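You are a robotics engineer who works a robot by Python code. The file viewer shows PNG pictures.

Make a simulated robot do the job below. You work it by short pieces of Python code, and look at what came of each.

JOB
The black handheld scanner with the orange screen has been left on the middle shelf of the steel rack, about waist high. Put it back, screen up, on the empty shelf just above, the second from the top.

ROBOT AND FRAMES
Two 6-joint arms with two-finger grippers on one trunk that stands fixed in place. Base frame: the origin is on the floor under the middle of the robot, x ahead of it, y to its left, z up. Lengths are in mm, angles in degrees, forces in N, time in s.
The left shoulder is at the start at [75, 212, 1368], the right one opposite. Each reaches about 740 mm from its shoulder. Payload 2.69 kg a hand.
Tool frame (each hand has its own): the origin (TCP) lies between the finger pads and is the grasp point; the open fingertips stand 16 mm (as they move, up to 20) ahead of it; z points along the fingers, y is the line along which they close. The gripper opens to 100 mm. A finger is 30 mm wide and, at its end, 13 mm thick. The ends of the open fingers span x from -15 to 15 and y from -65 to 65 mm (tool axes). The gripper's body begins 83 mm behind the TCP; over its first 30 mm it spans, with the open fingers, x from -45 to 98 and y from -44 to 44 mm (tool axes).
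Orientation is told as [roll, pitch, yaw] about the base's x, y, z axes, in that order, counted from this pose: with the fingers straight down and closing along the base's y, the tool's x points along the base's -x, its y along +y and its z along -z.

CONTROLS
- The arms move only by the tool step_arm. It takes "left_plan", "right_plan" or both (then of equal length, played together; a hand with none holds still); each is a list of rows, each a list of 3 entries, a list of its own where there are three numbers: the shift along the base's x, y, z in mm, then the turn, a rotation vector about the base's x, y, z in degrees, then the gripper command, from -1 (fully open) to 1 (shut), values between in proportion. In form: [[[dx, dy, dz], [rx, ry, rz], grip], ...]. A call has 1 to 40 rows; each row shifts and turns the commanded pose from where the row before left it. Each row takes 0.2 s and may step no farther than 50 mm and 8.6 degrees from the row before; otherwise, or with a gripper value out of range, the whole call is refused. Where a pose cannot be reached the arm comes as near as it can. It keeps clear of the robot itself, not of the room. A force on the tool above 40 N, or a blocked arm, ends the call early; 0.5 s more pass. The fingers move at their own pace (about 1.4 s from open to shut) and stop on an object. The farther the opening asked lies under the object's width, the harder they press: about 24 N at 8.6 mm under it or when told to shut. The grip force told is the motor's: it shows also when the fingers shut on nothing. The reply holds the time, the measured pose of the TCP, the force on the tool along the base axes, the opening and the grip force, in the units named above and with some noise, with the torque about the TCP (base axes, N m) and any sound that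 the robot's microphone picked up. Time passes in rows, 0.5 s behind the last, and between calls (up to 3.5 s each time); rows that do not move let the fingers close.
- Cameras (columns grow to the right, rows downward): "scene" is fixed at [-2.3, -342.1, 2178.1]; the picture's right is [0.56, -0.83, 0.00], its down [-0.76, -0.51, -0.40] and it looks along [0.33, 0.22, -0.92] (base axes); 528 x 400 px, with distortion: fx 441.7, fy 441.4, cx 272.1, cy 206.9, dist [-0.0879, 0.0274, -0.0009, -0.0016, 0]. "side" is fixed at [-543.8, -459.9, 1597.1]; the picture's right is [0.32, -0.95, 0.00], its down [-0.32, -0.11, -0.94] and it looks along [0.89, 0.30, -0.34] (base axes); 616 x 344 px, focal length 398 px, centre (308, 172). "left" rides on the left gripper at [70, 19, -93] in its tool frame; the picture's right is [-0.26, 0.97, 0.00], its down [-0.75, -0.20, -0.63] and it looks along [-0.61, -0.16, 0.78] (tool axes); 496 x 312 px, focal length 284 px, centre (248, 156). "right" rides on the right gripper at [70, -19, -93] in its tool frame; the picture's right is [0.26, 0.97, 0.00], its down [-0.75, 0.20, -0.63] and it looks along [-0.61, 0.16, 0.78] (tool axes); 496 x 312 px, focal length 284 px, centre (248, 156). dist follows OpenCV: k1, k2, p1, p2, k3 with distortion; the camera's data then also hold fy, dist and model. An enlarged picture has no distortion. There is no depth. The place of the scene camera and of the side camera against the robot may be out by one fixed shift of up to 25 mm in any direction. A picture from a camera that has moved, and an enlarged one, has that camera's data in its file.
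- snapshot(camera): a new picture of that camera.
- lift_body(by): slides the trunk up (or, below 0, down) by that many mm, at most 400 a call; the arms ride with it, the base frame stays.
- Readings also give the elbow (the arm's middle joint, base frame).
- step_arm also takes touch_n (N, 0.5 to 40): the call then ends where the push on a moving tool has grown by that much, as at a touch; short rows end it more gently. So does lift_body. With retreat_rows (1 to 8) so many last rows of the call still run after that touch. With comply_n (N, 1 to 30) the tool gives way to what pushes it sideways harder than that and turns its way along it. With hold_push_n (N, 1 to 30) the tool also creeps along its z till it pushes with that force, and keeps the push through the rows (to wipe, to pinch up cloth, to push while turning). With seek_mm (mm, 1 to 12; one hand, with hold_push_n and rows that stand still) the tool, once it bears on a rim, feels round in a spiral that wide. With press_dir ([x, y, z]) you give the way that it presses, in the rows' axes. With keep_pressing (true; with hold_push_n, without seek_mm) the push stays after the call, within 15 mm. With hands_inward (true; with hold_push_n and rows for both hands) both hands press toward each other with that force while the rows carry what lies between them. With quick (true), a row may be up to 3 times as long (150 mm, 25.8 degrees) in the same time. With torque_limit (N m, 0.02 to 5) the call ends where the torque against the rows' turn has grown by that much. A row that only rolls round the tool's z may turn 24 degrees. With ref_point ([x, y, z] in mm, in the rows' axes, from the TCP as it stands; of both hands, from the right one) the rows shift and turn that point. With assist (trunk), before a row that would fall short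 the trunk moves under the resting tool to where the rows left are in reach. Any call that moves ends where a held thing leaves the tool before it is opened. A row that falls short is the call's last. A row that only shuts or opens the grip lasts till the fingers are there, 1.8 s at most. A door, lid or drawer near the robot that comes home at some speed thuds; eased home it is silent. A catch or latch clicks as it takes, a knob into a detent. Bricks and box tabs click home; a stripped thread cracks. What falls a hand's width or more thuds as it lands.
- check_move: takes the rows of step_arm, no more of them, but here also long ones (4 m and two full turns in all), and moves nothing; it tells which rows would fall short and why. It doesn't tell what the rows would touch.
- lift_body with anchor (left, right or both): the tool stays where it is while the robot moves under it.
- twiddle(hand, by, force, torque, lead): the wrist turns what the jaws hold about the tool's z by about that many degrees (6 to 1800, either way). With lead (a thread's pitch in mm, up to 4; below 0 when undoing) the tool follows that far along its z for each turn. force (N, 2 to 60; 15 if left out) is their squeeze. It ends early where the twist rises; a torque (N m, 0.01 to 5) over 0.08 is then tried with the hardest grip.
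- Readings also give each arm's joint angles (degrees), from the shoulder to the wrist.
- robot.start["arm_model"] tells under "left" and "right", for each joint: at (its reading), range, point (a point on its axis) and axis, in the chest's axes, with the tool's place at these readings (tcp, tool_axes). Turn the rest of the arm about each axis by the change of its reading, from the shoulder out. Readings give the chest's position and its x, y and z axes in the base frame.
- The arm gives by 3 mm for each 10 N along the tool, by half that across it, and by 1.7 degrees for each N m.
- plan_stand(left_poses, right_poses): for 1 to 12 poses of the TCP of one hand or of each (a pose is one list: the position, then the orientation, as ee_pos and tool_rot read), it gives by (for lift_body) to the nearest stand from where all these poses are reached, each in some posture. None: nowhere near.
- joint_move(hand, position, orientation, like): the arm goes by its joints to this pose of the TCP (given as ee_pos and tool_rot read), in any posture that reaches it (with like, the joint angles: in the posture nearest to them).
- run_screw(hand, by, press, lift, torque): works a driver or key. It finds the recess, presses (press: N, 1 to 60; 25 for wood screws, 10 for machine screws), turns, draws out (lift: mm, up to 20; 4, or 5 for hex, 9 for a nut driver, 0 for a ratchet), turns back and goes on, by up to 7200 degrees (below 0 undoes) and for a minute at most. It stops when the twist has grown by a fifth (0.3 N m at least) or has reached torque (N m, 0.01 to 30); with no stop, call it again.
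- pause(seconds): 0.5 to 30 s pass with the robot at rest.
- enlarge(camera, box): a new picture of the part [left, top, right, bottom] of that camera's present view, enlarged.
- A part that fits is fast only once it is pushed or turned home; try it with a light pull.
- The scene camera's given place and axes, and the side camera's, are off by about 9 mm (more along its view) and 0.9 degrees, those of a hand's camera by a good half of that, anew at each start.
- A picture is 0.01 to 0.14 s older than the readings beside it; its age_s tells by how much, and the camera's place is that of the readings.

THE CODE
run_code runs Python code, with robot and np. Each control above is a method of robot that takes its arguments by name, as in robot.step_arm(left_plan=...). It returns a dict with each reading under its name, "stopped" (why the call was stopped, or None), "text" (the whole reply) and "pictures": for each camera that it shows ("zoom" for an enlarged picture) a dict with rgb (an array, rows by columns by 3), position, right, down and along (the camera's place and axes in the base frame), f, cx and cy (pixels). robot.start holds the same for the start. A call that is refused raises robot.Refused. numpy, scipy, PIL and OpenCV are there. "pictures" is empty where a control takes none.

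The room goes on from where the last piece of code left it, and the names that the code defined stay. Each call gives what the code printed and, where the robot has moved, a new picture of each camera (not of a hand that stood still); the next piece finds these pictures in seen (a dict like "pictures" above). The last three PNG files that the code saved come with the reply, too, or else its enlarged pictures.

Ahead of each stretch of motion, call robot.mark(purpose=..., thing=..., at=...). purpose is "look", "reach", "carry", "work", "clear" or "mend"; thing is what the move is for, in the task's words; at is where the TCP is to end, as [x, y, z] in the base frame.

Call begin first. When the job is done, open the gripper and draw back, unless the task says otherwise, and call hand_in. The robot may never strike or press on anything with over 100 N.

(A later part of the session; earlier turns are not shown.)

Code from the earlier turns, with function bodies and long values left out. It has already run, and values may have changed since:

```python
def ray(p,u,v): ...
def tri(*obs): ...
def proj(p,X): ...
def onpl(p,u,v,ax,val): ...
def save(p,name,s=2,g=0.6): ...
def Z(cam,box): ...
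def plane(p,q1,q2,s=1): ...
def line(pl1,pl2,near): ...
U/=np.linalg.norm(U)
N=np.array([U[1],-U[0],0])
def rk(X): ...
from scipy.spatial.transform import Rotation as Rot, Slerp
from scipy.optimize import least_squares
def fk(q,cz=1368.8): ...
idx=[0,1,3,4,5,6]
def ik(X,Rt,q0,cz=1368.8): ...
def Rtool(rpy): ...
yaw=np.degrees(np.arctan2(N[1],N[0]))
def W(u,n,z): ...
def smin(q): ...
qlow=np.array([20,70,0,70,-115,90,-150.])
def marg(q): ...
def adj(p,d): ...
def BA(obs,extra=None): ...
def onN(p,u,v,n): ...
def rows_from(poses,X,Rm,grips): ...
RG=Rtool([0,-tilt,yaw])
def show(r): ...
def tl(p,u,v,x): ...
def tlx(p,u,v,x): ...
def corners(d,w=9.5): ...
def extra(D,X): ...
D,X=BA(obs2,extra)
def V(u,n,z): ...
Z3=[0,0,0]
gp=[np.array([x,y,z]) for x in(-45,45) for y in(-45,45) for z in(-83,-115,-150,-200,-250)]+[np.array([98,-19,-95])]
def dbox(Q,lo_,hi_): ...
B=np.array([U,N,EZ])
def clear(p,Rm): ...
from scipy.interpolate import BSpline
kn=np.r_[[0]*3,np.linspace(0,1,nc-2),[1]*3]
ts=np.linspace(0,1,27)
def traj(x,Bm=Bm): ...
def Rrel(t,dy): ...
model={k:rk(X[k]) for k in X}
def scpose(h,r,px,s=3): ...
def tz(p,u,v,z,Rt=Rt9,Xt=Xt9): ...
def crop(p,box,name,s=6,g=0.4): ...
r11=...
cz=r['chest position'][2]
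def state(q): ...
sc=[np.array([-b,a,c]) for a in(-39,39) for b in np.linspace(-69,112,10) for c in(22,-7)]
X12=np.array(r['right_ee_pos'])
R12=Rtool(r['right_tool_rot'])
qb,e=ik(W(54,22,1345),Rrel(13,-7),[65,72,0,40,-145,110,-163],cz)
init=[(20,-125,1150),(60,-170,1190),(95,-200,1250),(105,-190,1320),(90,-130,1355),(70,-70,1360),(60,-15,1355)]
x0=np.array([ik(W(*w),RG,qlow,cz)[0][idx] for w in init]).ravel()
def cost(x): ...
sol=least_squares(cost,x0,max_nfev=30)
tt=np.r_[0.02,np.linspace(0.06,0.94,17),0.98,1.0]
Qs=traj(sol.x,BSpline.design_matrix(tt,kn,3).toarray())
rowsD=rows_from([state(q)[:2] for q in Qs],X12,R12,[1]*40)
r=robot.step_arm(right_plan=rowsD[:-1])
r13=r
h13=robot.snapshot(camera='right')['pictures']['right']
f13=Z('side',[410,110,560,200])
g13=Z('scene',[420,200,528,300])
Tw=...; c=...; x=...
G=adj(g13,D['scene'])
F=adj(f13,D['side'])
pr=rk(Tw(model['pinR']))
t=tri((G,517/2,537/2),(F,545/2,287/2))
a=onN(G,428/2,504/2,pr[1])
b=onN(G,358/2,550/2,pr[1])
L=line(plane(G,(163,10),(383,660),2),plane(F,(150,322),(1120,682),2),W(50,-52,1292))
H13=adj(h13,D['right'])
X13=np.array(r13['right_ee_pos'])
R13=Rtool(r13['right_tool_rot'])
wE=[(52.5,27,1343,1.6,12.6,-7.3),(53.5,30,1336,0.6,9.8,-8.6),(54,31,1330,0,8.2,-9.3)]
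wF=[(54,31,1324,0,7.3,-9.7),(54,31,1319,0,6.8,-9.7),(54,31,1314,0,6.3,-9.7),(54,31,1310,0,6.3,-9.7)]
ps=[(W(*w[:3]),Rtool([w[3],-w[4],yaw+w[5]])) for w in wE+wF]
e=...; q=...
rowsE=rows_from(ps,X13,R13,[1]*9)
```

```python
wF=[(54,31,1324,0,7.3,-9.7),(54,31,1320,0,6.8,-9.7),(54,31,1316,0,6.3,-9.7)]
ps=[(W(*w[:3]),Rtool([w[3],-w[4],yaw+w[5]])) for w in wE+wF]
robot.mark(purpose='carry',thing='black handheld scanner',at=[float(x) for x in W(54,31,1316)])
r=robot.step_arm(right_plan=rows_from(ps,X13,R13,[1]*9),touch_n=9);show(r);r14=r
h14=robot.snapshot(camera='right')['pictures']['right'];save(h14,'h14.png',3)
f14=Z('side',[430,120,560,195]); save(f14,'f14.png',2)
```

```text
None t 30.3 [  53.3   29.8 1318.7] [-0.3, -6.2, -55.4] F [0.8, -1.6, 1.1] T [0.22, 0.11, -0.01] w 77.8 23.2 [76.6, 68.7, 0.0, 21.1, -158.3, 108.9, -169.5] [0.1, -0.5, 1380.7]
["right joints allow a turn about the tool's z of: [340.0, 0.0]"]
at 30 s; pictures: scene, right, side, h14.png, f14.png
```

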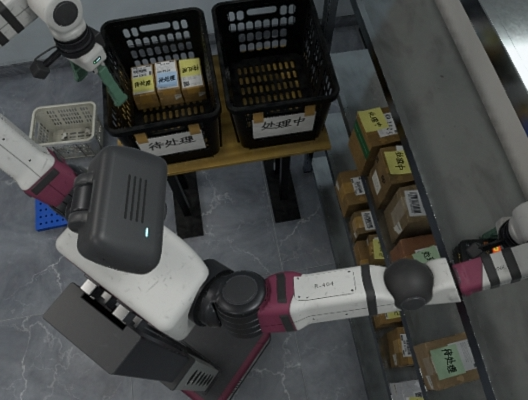

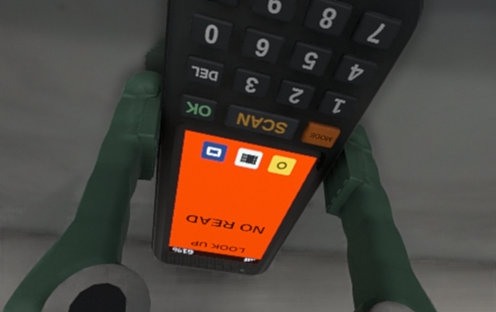

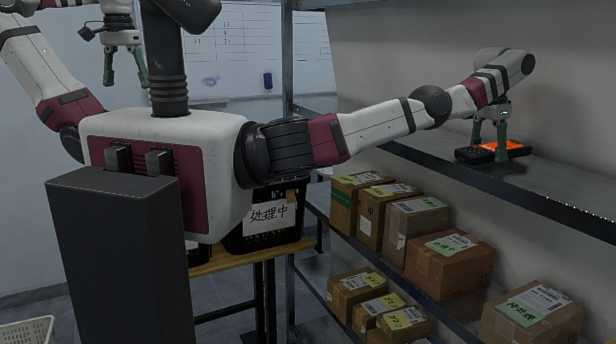

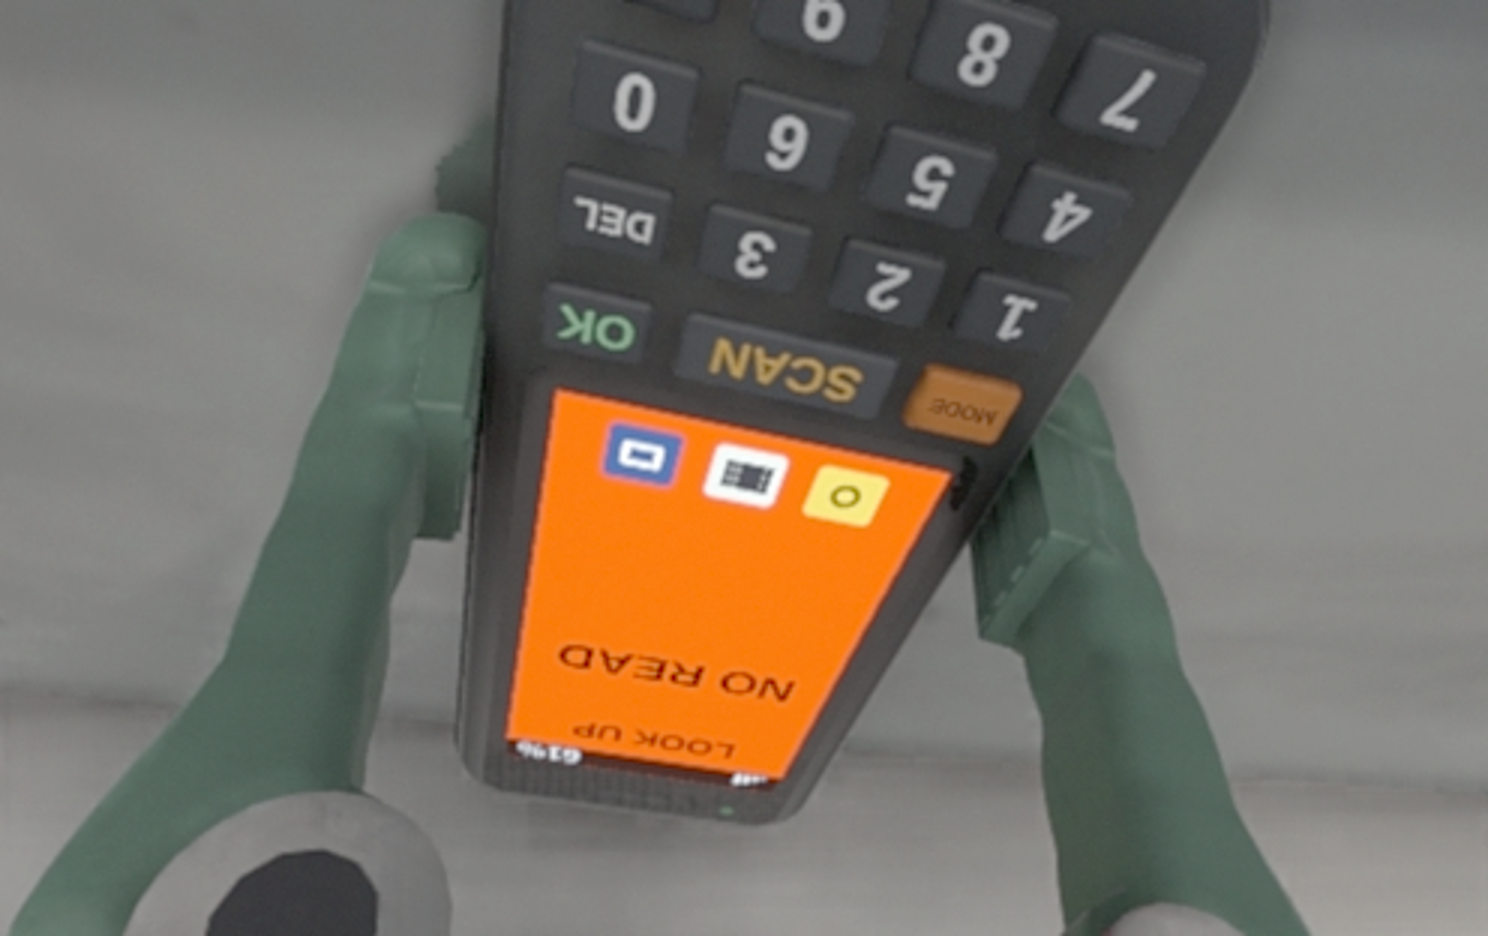

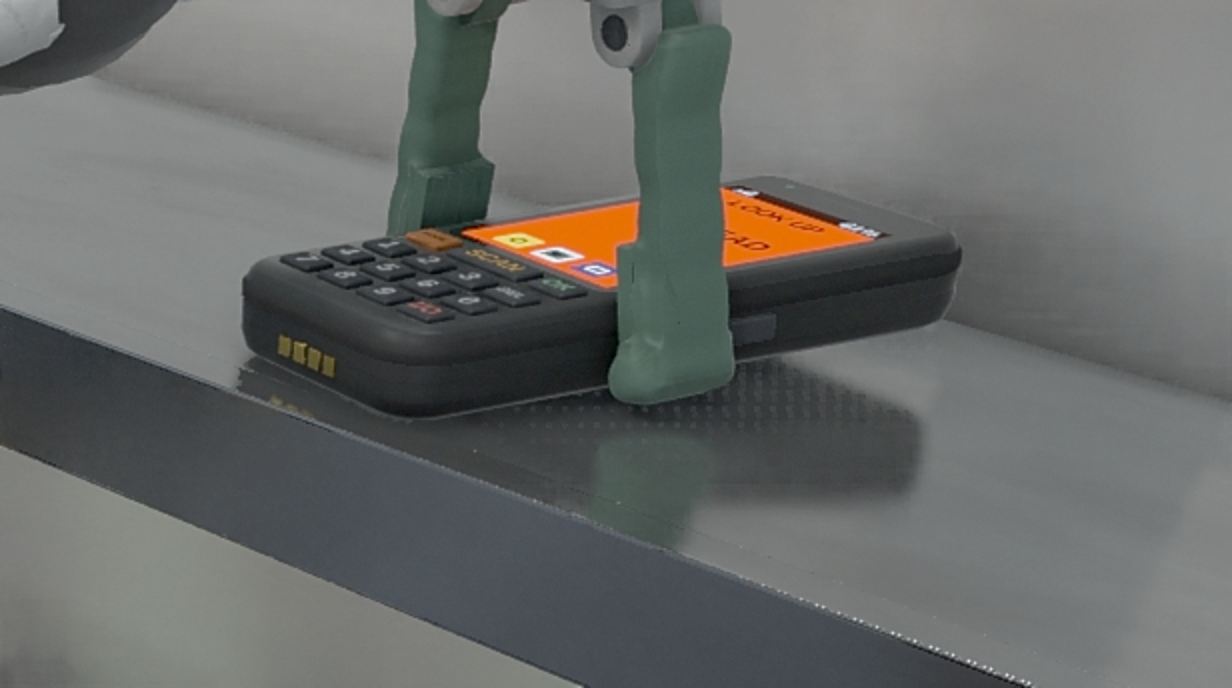

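```python
x,c,Tw,Tt=scpose(h14,r14,{'BL':(952,472),'BR':(555,390),'TL':(781,779),'TR':(507,738),'8':(983,56),'1':(1014,316),'led':(727,810)})
print(x.round(1),c,Tt([-37.8,17,907.6]))
a,b=Tw([1.2,-65,893]),Tw([1.2,-3,893]);dz=b[2]-a[2];print('left',dz)
dz=float(np.clip(dz,3,6))
r=robot.step_arm(right_plan=[[V(0,0,-dz*f),Z3,1] for f in (0.4,0.35,0.25)],touch_n=7);show(r);r15=r
f15=Z('side',[430,120,560,195]); save(f15,'f15.png',2)
```

```text
[ 50.4  34.2 404.7   4.2   0.8   9.8] 0.23083689670234525 [-20.4 -37.1   8.6]
left 4.6456095594260205
None t 31.3 [  53.1   30.4 1313.8] [-0.2, -6.3, -55.1] F [2.1, -4.5, 3.7] T [0.19, 0.15, 0.11] w 77.8 22.5 [75.5, 68.6, 0.0, 22.0, -157.4, 108.7, -169.3] [-0.1, -1.3, 1380.7]
["right joints allow a turn about the tool's z of: [340.0, 0.0]"]
at 31 s; pictures: scene, right, side, f15.png
```

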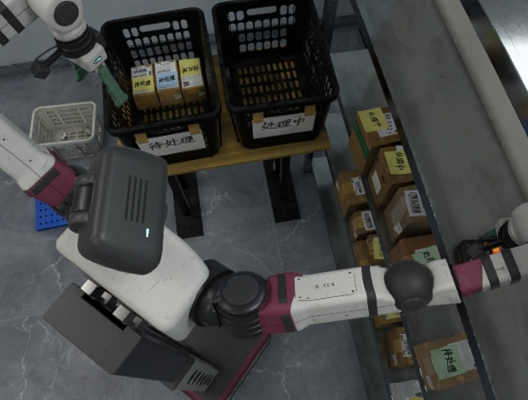

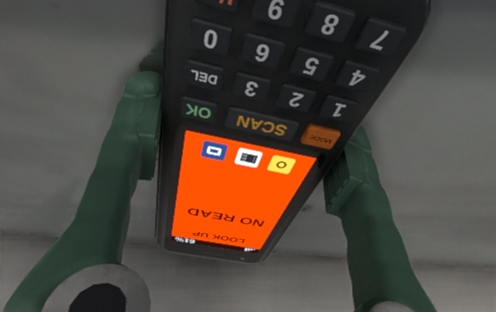

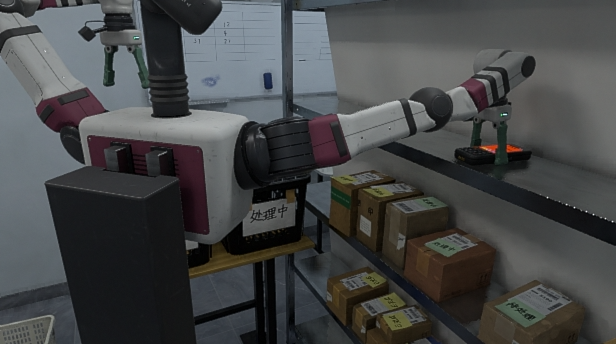

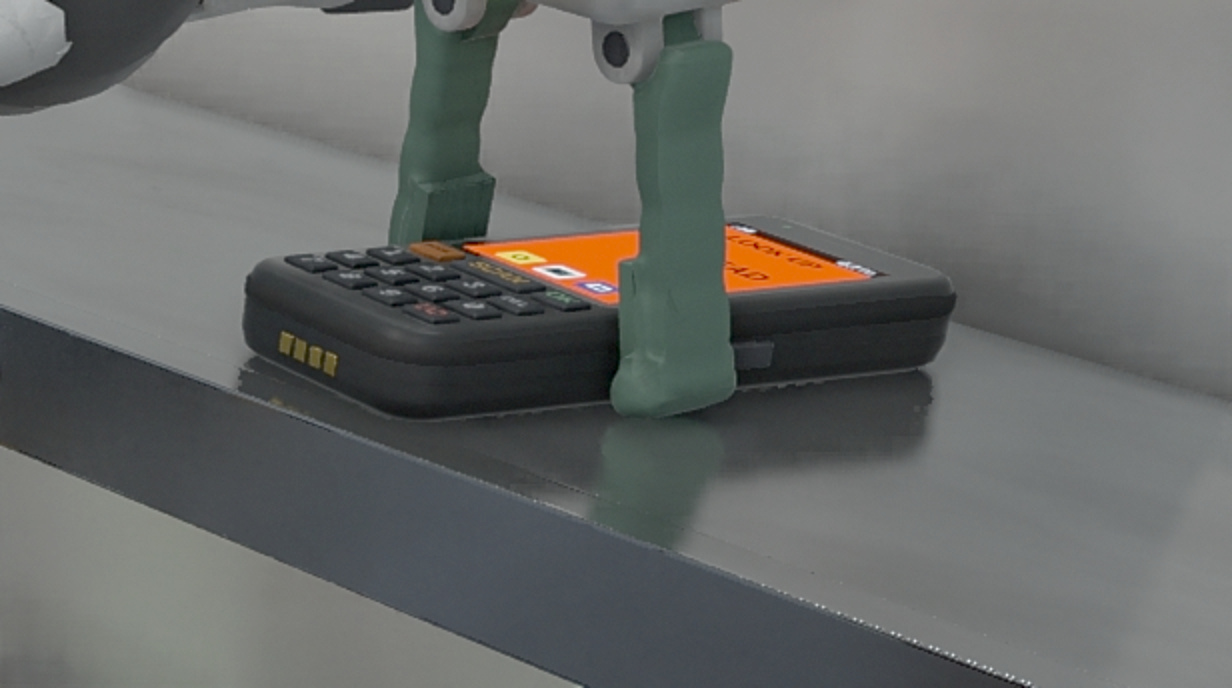

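```python
X15=np.array(r15['right_ee_pos']);R15=Rtool(r15['right_tool_rot'])
wG=[(53.4,29,1321,0,8,-9.4),(54.3,24,1336,0,12,-9.4),(56,13,1351,1,17,-8.5),(58,-8,1361,2.5,22,-7),(60,-38,1364,3,25,-5),(63,-72,1364,3,27,-3),(67,-102,1363,3,28,-2),(70,-120,1362,3,28,-1),(71,-126,1362,3,28,-1)]
ps=[(W(*w[:3]),Rtool([w[3],-w[4],yaw+w[5]])) for w in wG];q=np.array(r15['right_joint angles'])
for p,Rm in ps:
    q,e=ik(p,Rm,q,cz);print(q[idx].round(0),round(e,1),round(state(q)[2]))
rowsG=[[Z3,Z3,-1]]+rows_from(ps,X15,R15,[-1]*12);ck=robot.check_move(right_plan=rowsG)['text'];print(ck)
if ck.startswith('every'):
    robot.mark(purpose='clear',thing='black handheld scanner',at=[float(x) for x in ps[-1][0]])
    r=robot.step_arm(right_plan=rowsG);show(r)
    f16=Z('side',[430,120,560,195]); save(f16,'f16.png',2)
    g16=Z('scene',[420,200,528,300]); save(g16,'g16.png',2)
```

```text
[  73.   69.   28. -154.  111. -167.] 0.0 28
[  67.   71.   39. -149.  114. -163.] 0.0 42
[  61.   74.   52. -141.  115. -157.] 0.9 52
[  53.   80.   66. -129.  114. -149.] 0.0 56
[  44.   86.   78. -117.  111. -140.] 0.0 50
[  36.   93.   88. -106.  106. -131.] 0.0 36
[  28.  102.   97.  -96.   98. -124.] 0.0 18
[  20.  111.  100.  -89.   89. -121.] 1.3 0
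[  21.  111.  102.  -89.   90. -120.] 2.2 0
right hand would fall short: row 9 (row 9: the arm can't take that pose from this posture; short by 5.0 mm and 0.0 degrees; the last pose is in reach with the trunk moved by -50.0 mm; with assist the robot looks for a place from which the rows are in reach)
at 31 s; pictures: scene, side
```

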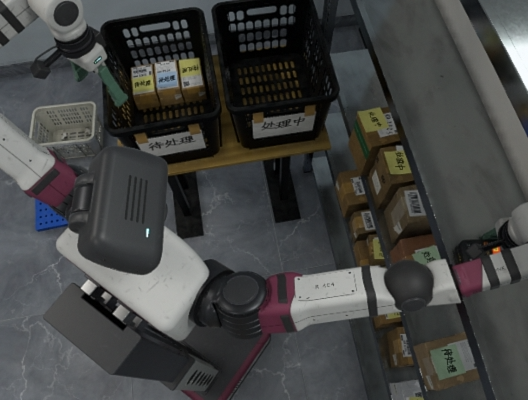

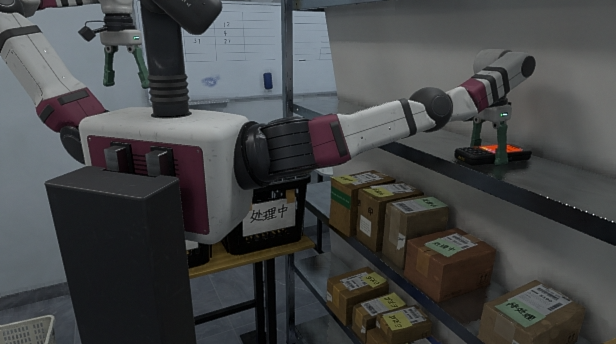

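```python
wG=[(53.4,29,1321,0,8,-9.4),(54.3,24,1336,0.7,12.5,-9.2),(56,13,1351,2,18,-8),(60,-8,1361,3.5,23,-6),(67,-38,1364,4,25,-3),(77,-72,1364,4.5,26,0),(88,-104,1363,5,26,2),(95,-125,1362,5,26,3),(97,-132,1362,5,26,3)]
ps=[(W(*w[:3]),Rtool([w[3],-w[4],yaw+w[5]])) for w in wG];q=np.array(r15['right_joint angles'])
for p,Rm in ps:
    q,e=ik(p,Rm,q,cz);print(q[idx].round(0),round(e,1),round(state(q)[2]))
rowsG=[[Z3,Z3,-1]]+rows_from(ps,X15,R15,[-1]*12);ck=robot.check_move(right_plan=rowsG)['text'];print(ck)
if ck.startswith('every'):
    robot.mark(purpose='clear',thing='black handheld scanner',at=[float(x) for x in ps[-1][0]])
    r=robot.step_arm(right_plan=rowsG);show(r)
    f16=Z('side',[430,120,560,195]); save(f16,'f16.png',2)
    g16=Z('scene',[420,200,528,300]); save(g16,'g16.png',2)
```

```text
[  73.   69.   28. -154.  111. -167.] 0.0 28
[  66.   72.   40. -147.  113. -162.] 0.0 43
[  59.   75.   54. -138.  114. -156.] 0.0 53
[  51.   80.   67. -127.  112. -148.] 0.0 55
[  44.   85.   77. -116.  110. -141.] 0.0 50
[  38.   91.   87. -106.  107. -134.] 0.0 40
[  35.   94.   95.  -99.  104. -128.] 0.0 31
[  35.   96.  100.  -97.  104. -124.] 0.0 27
[  35.   96.  102.  -96.  104. -122.] 0.0 26
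every row is in reach
None t 34.8 [  97.9 -132.6 1359.5] [5.0, -26.3, -43.0] F [-0.1, 0.1, -0.3] T [0.02, 0.01, 0.0] w 99.9 0.0 [34.2, 95.9, 0.0, 102.7, -96.3, 103.4, -120.9] [0.0, -0.3, 1380.6]
["right joints allow a turn about the tool's z of: [290.0, -50.0]"]
at 35 s; pictures: scene, right, side, f16.png, g16.png
```

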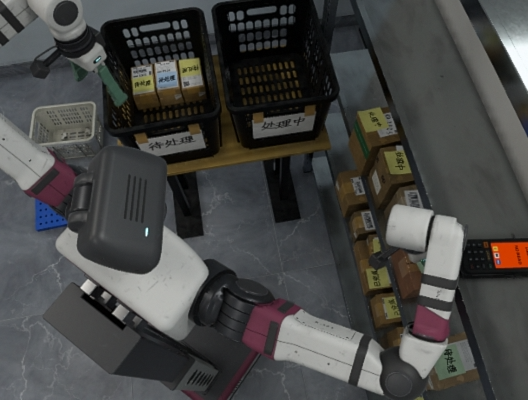

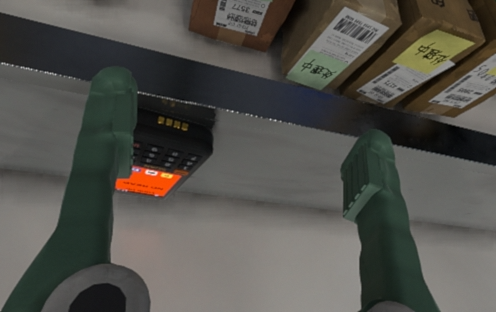

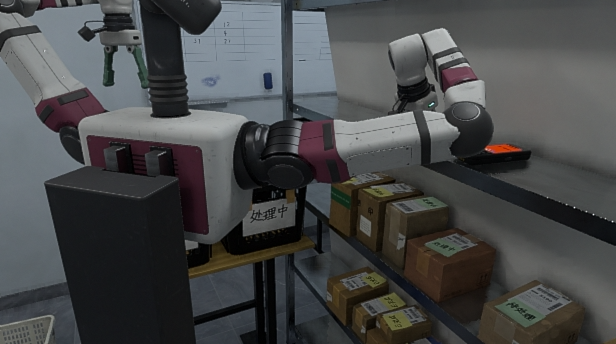

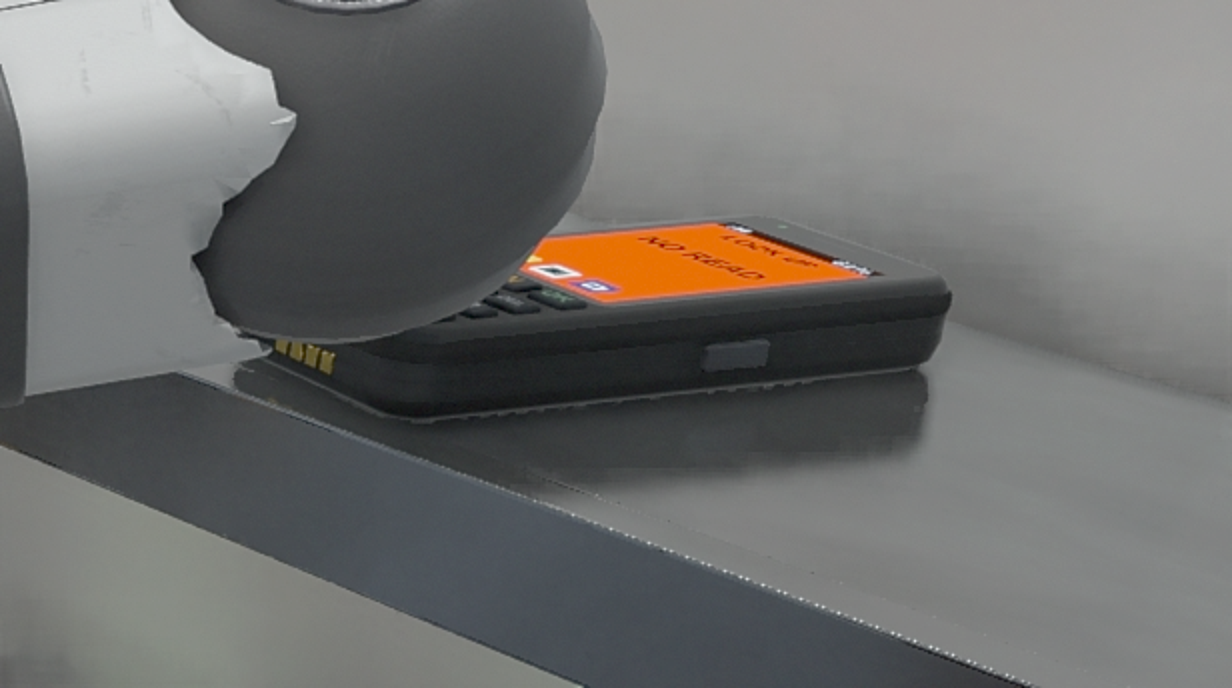

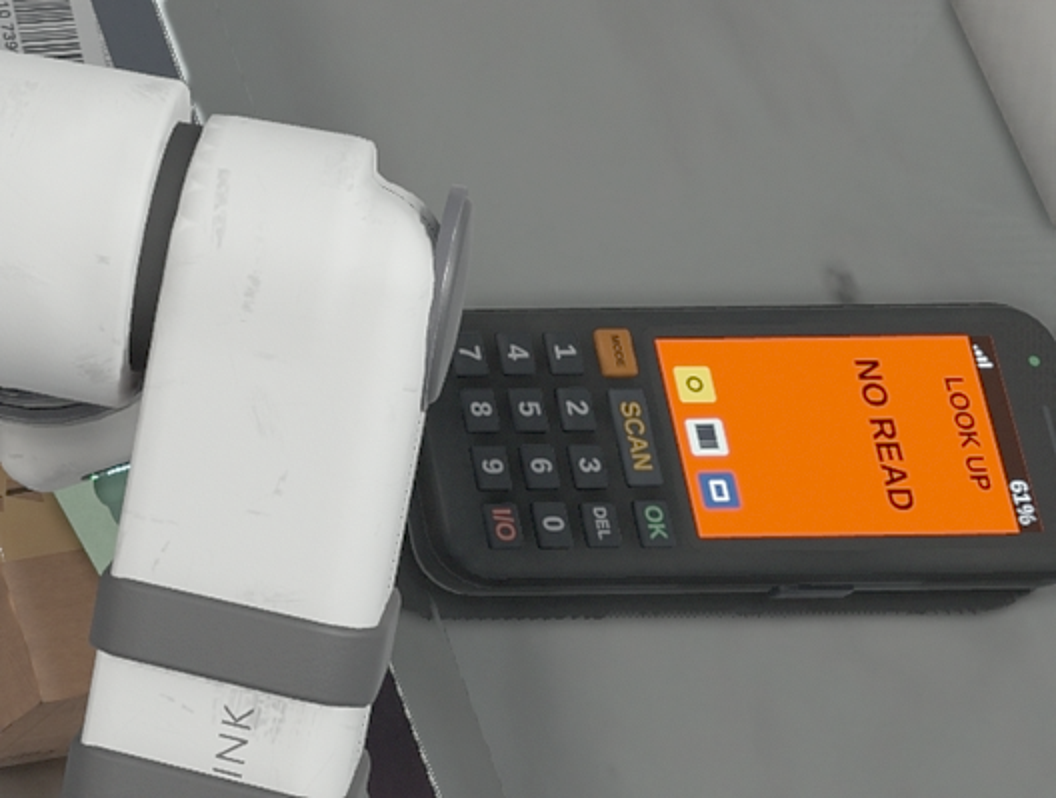

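Request:
hand_in()

```text
Handed in.
```

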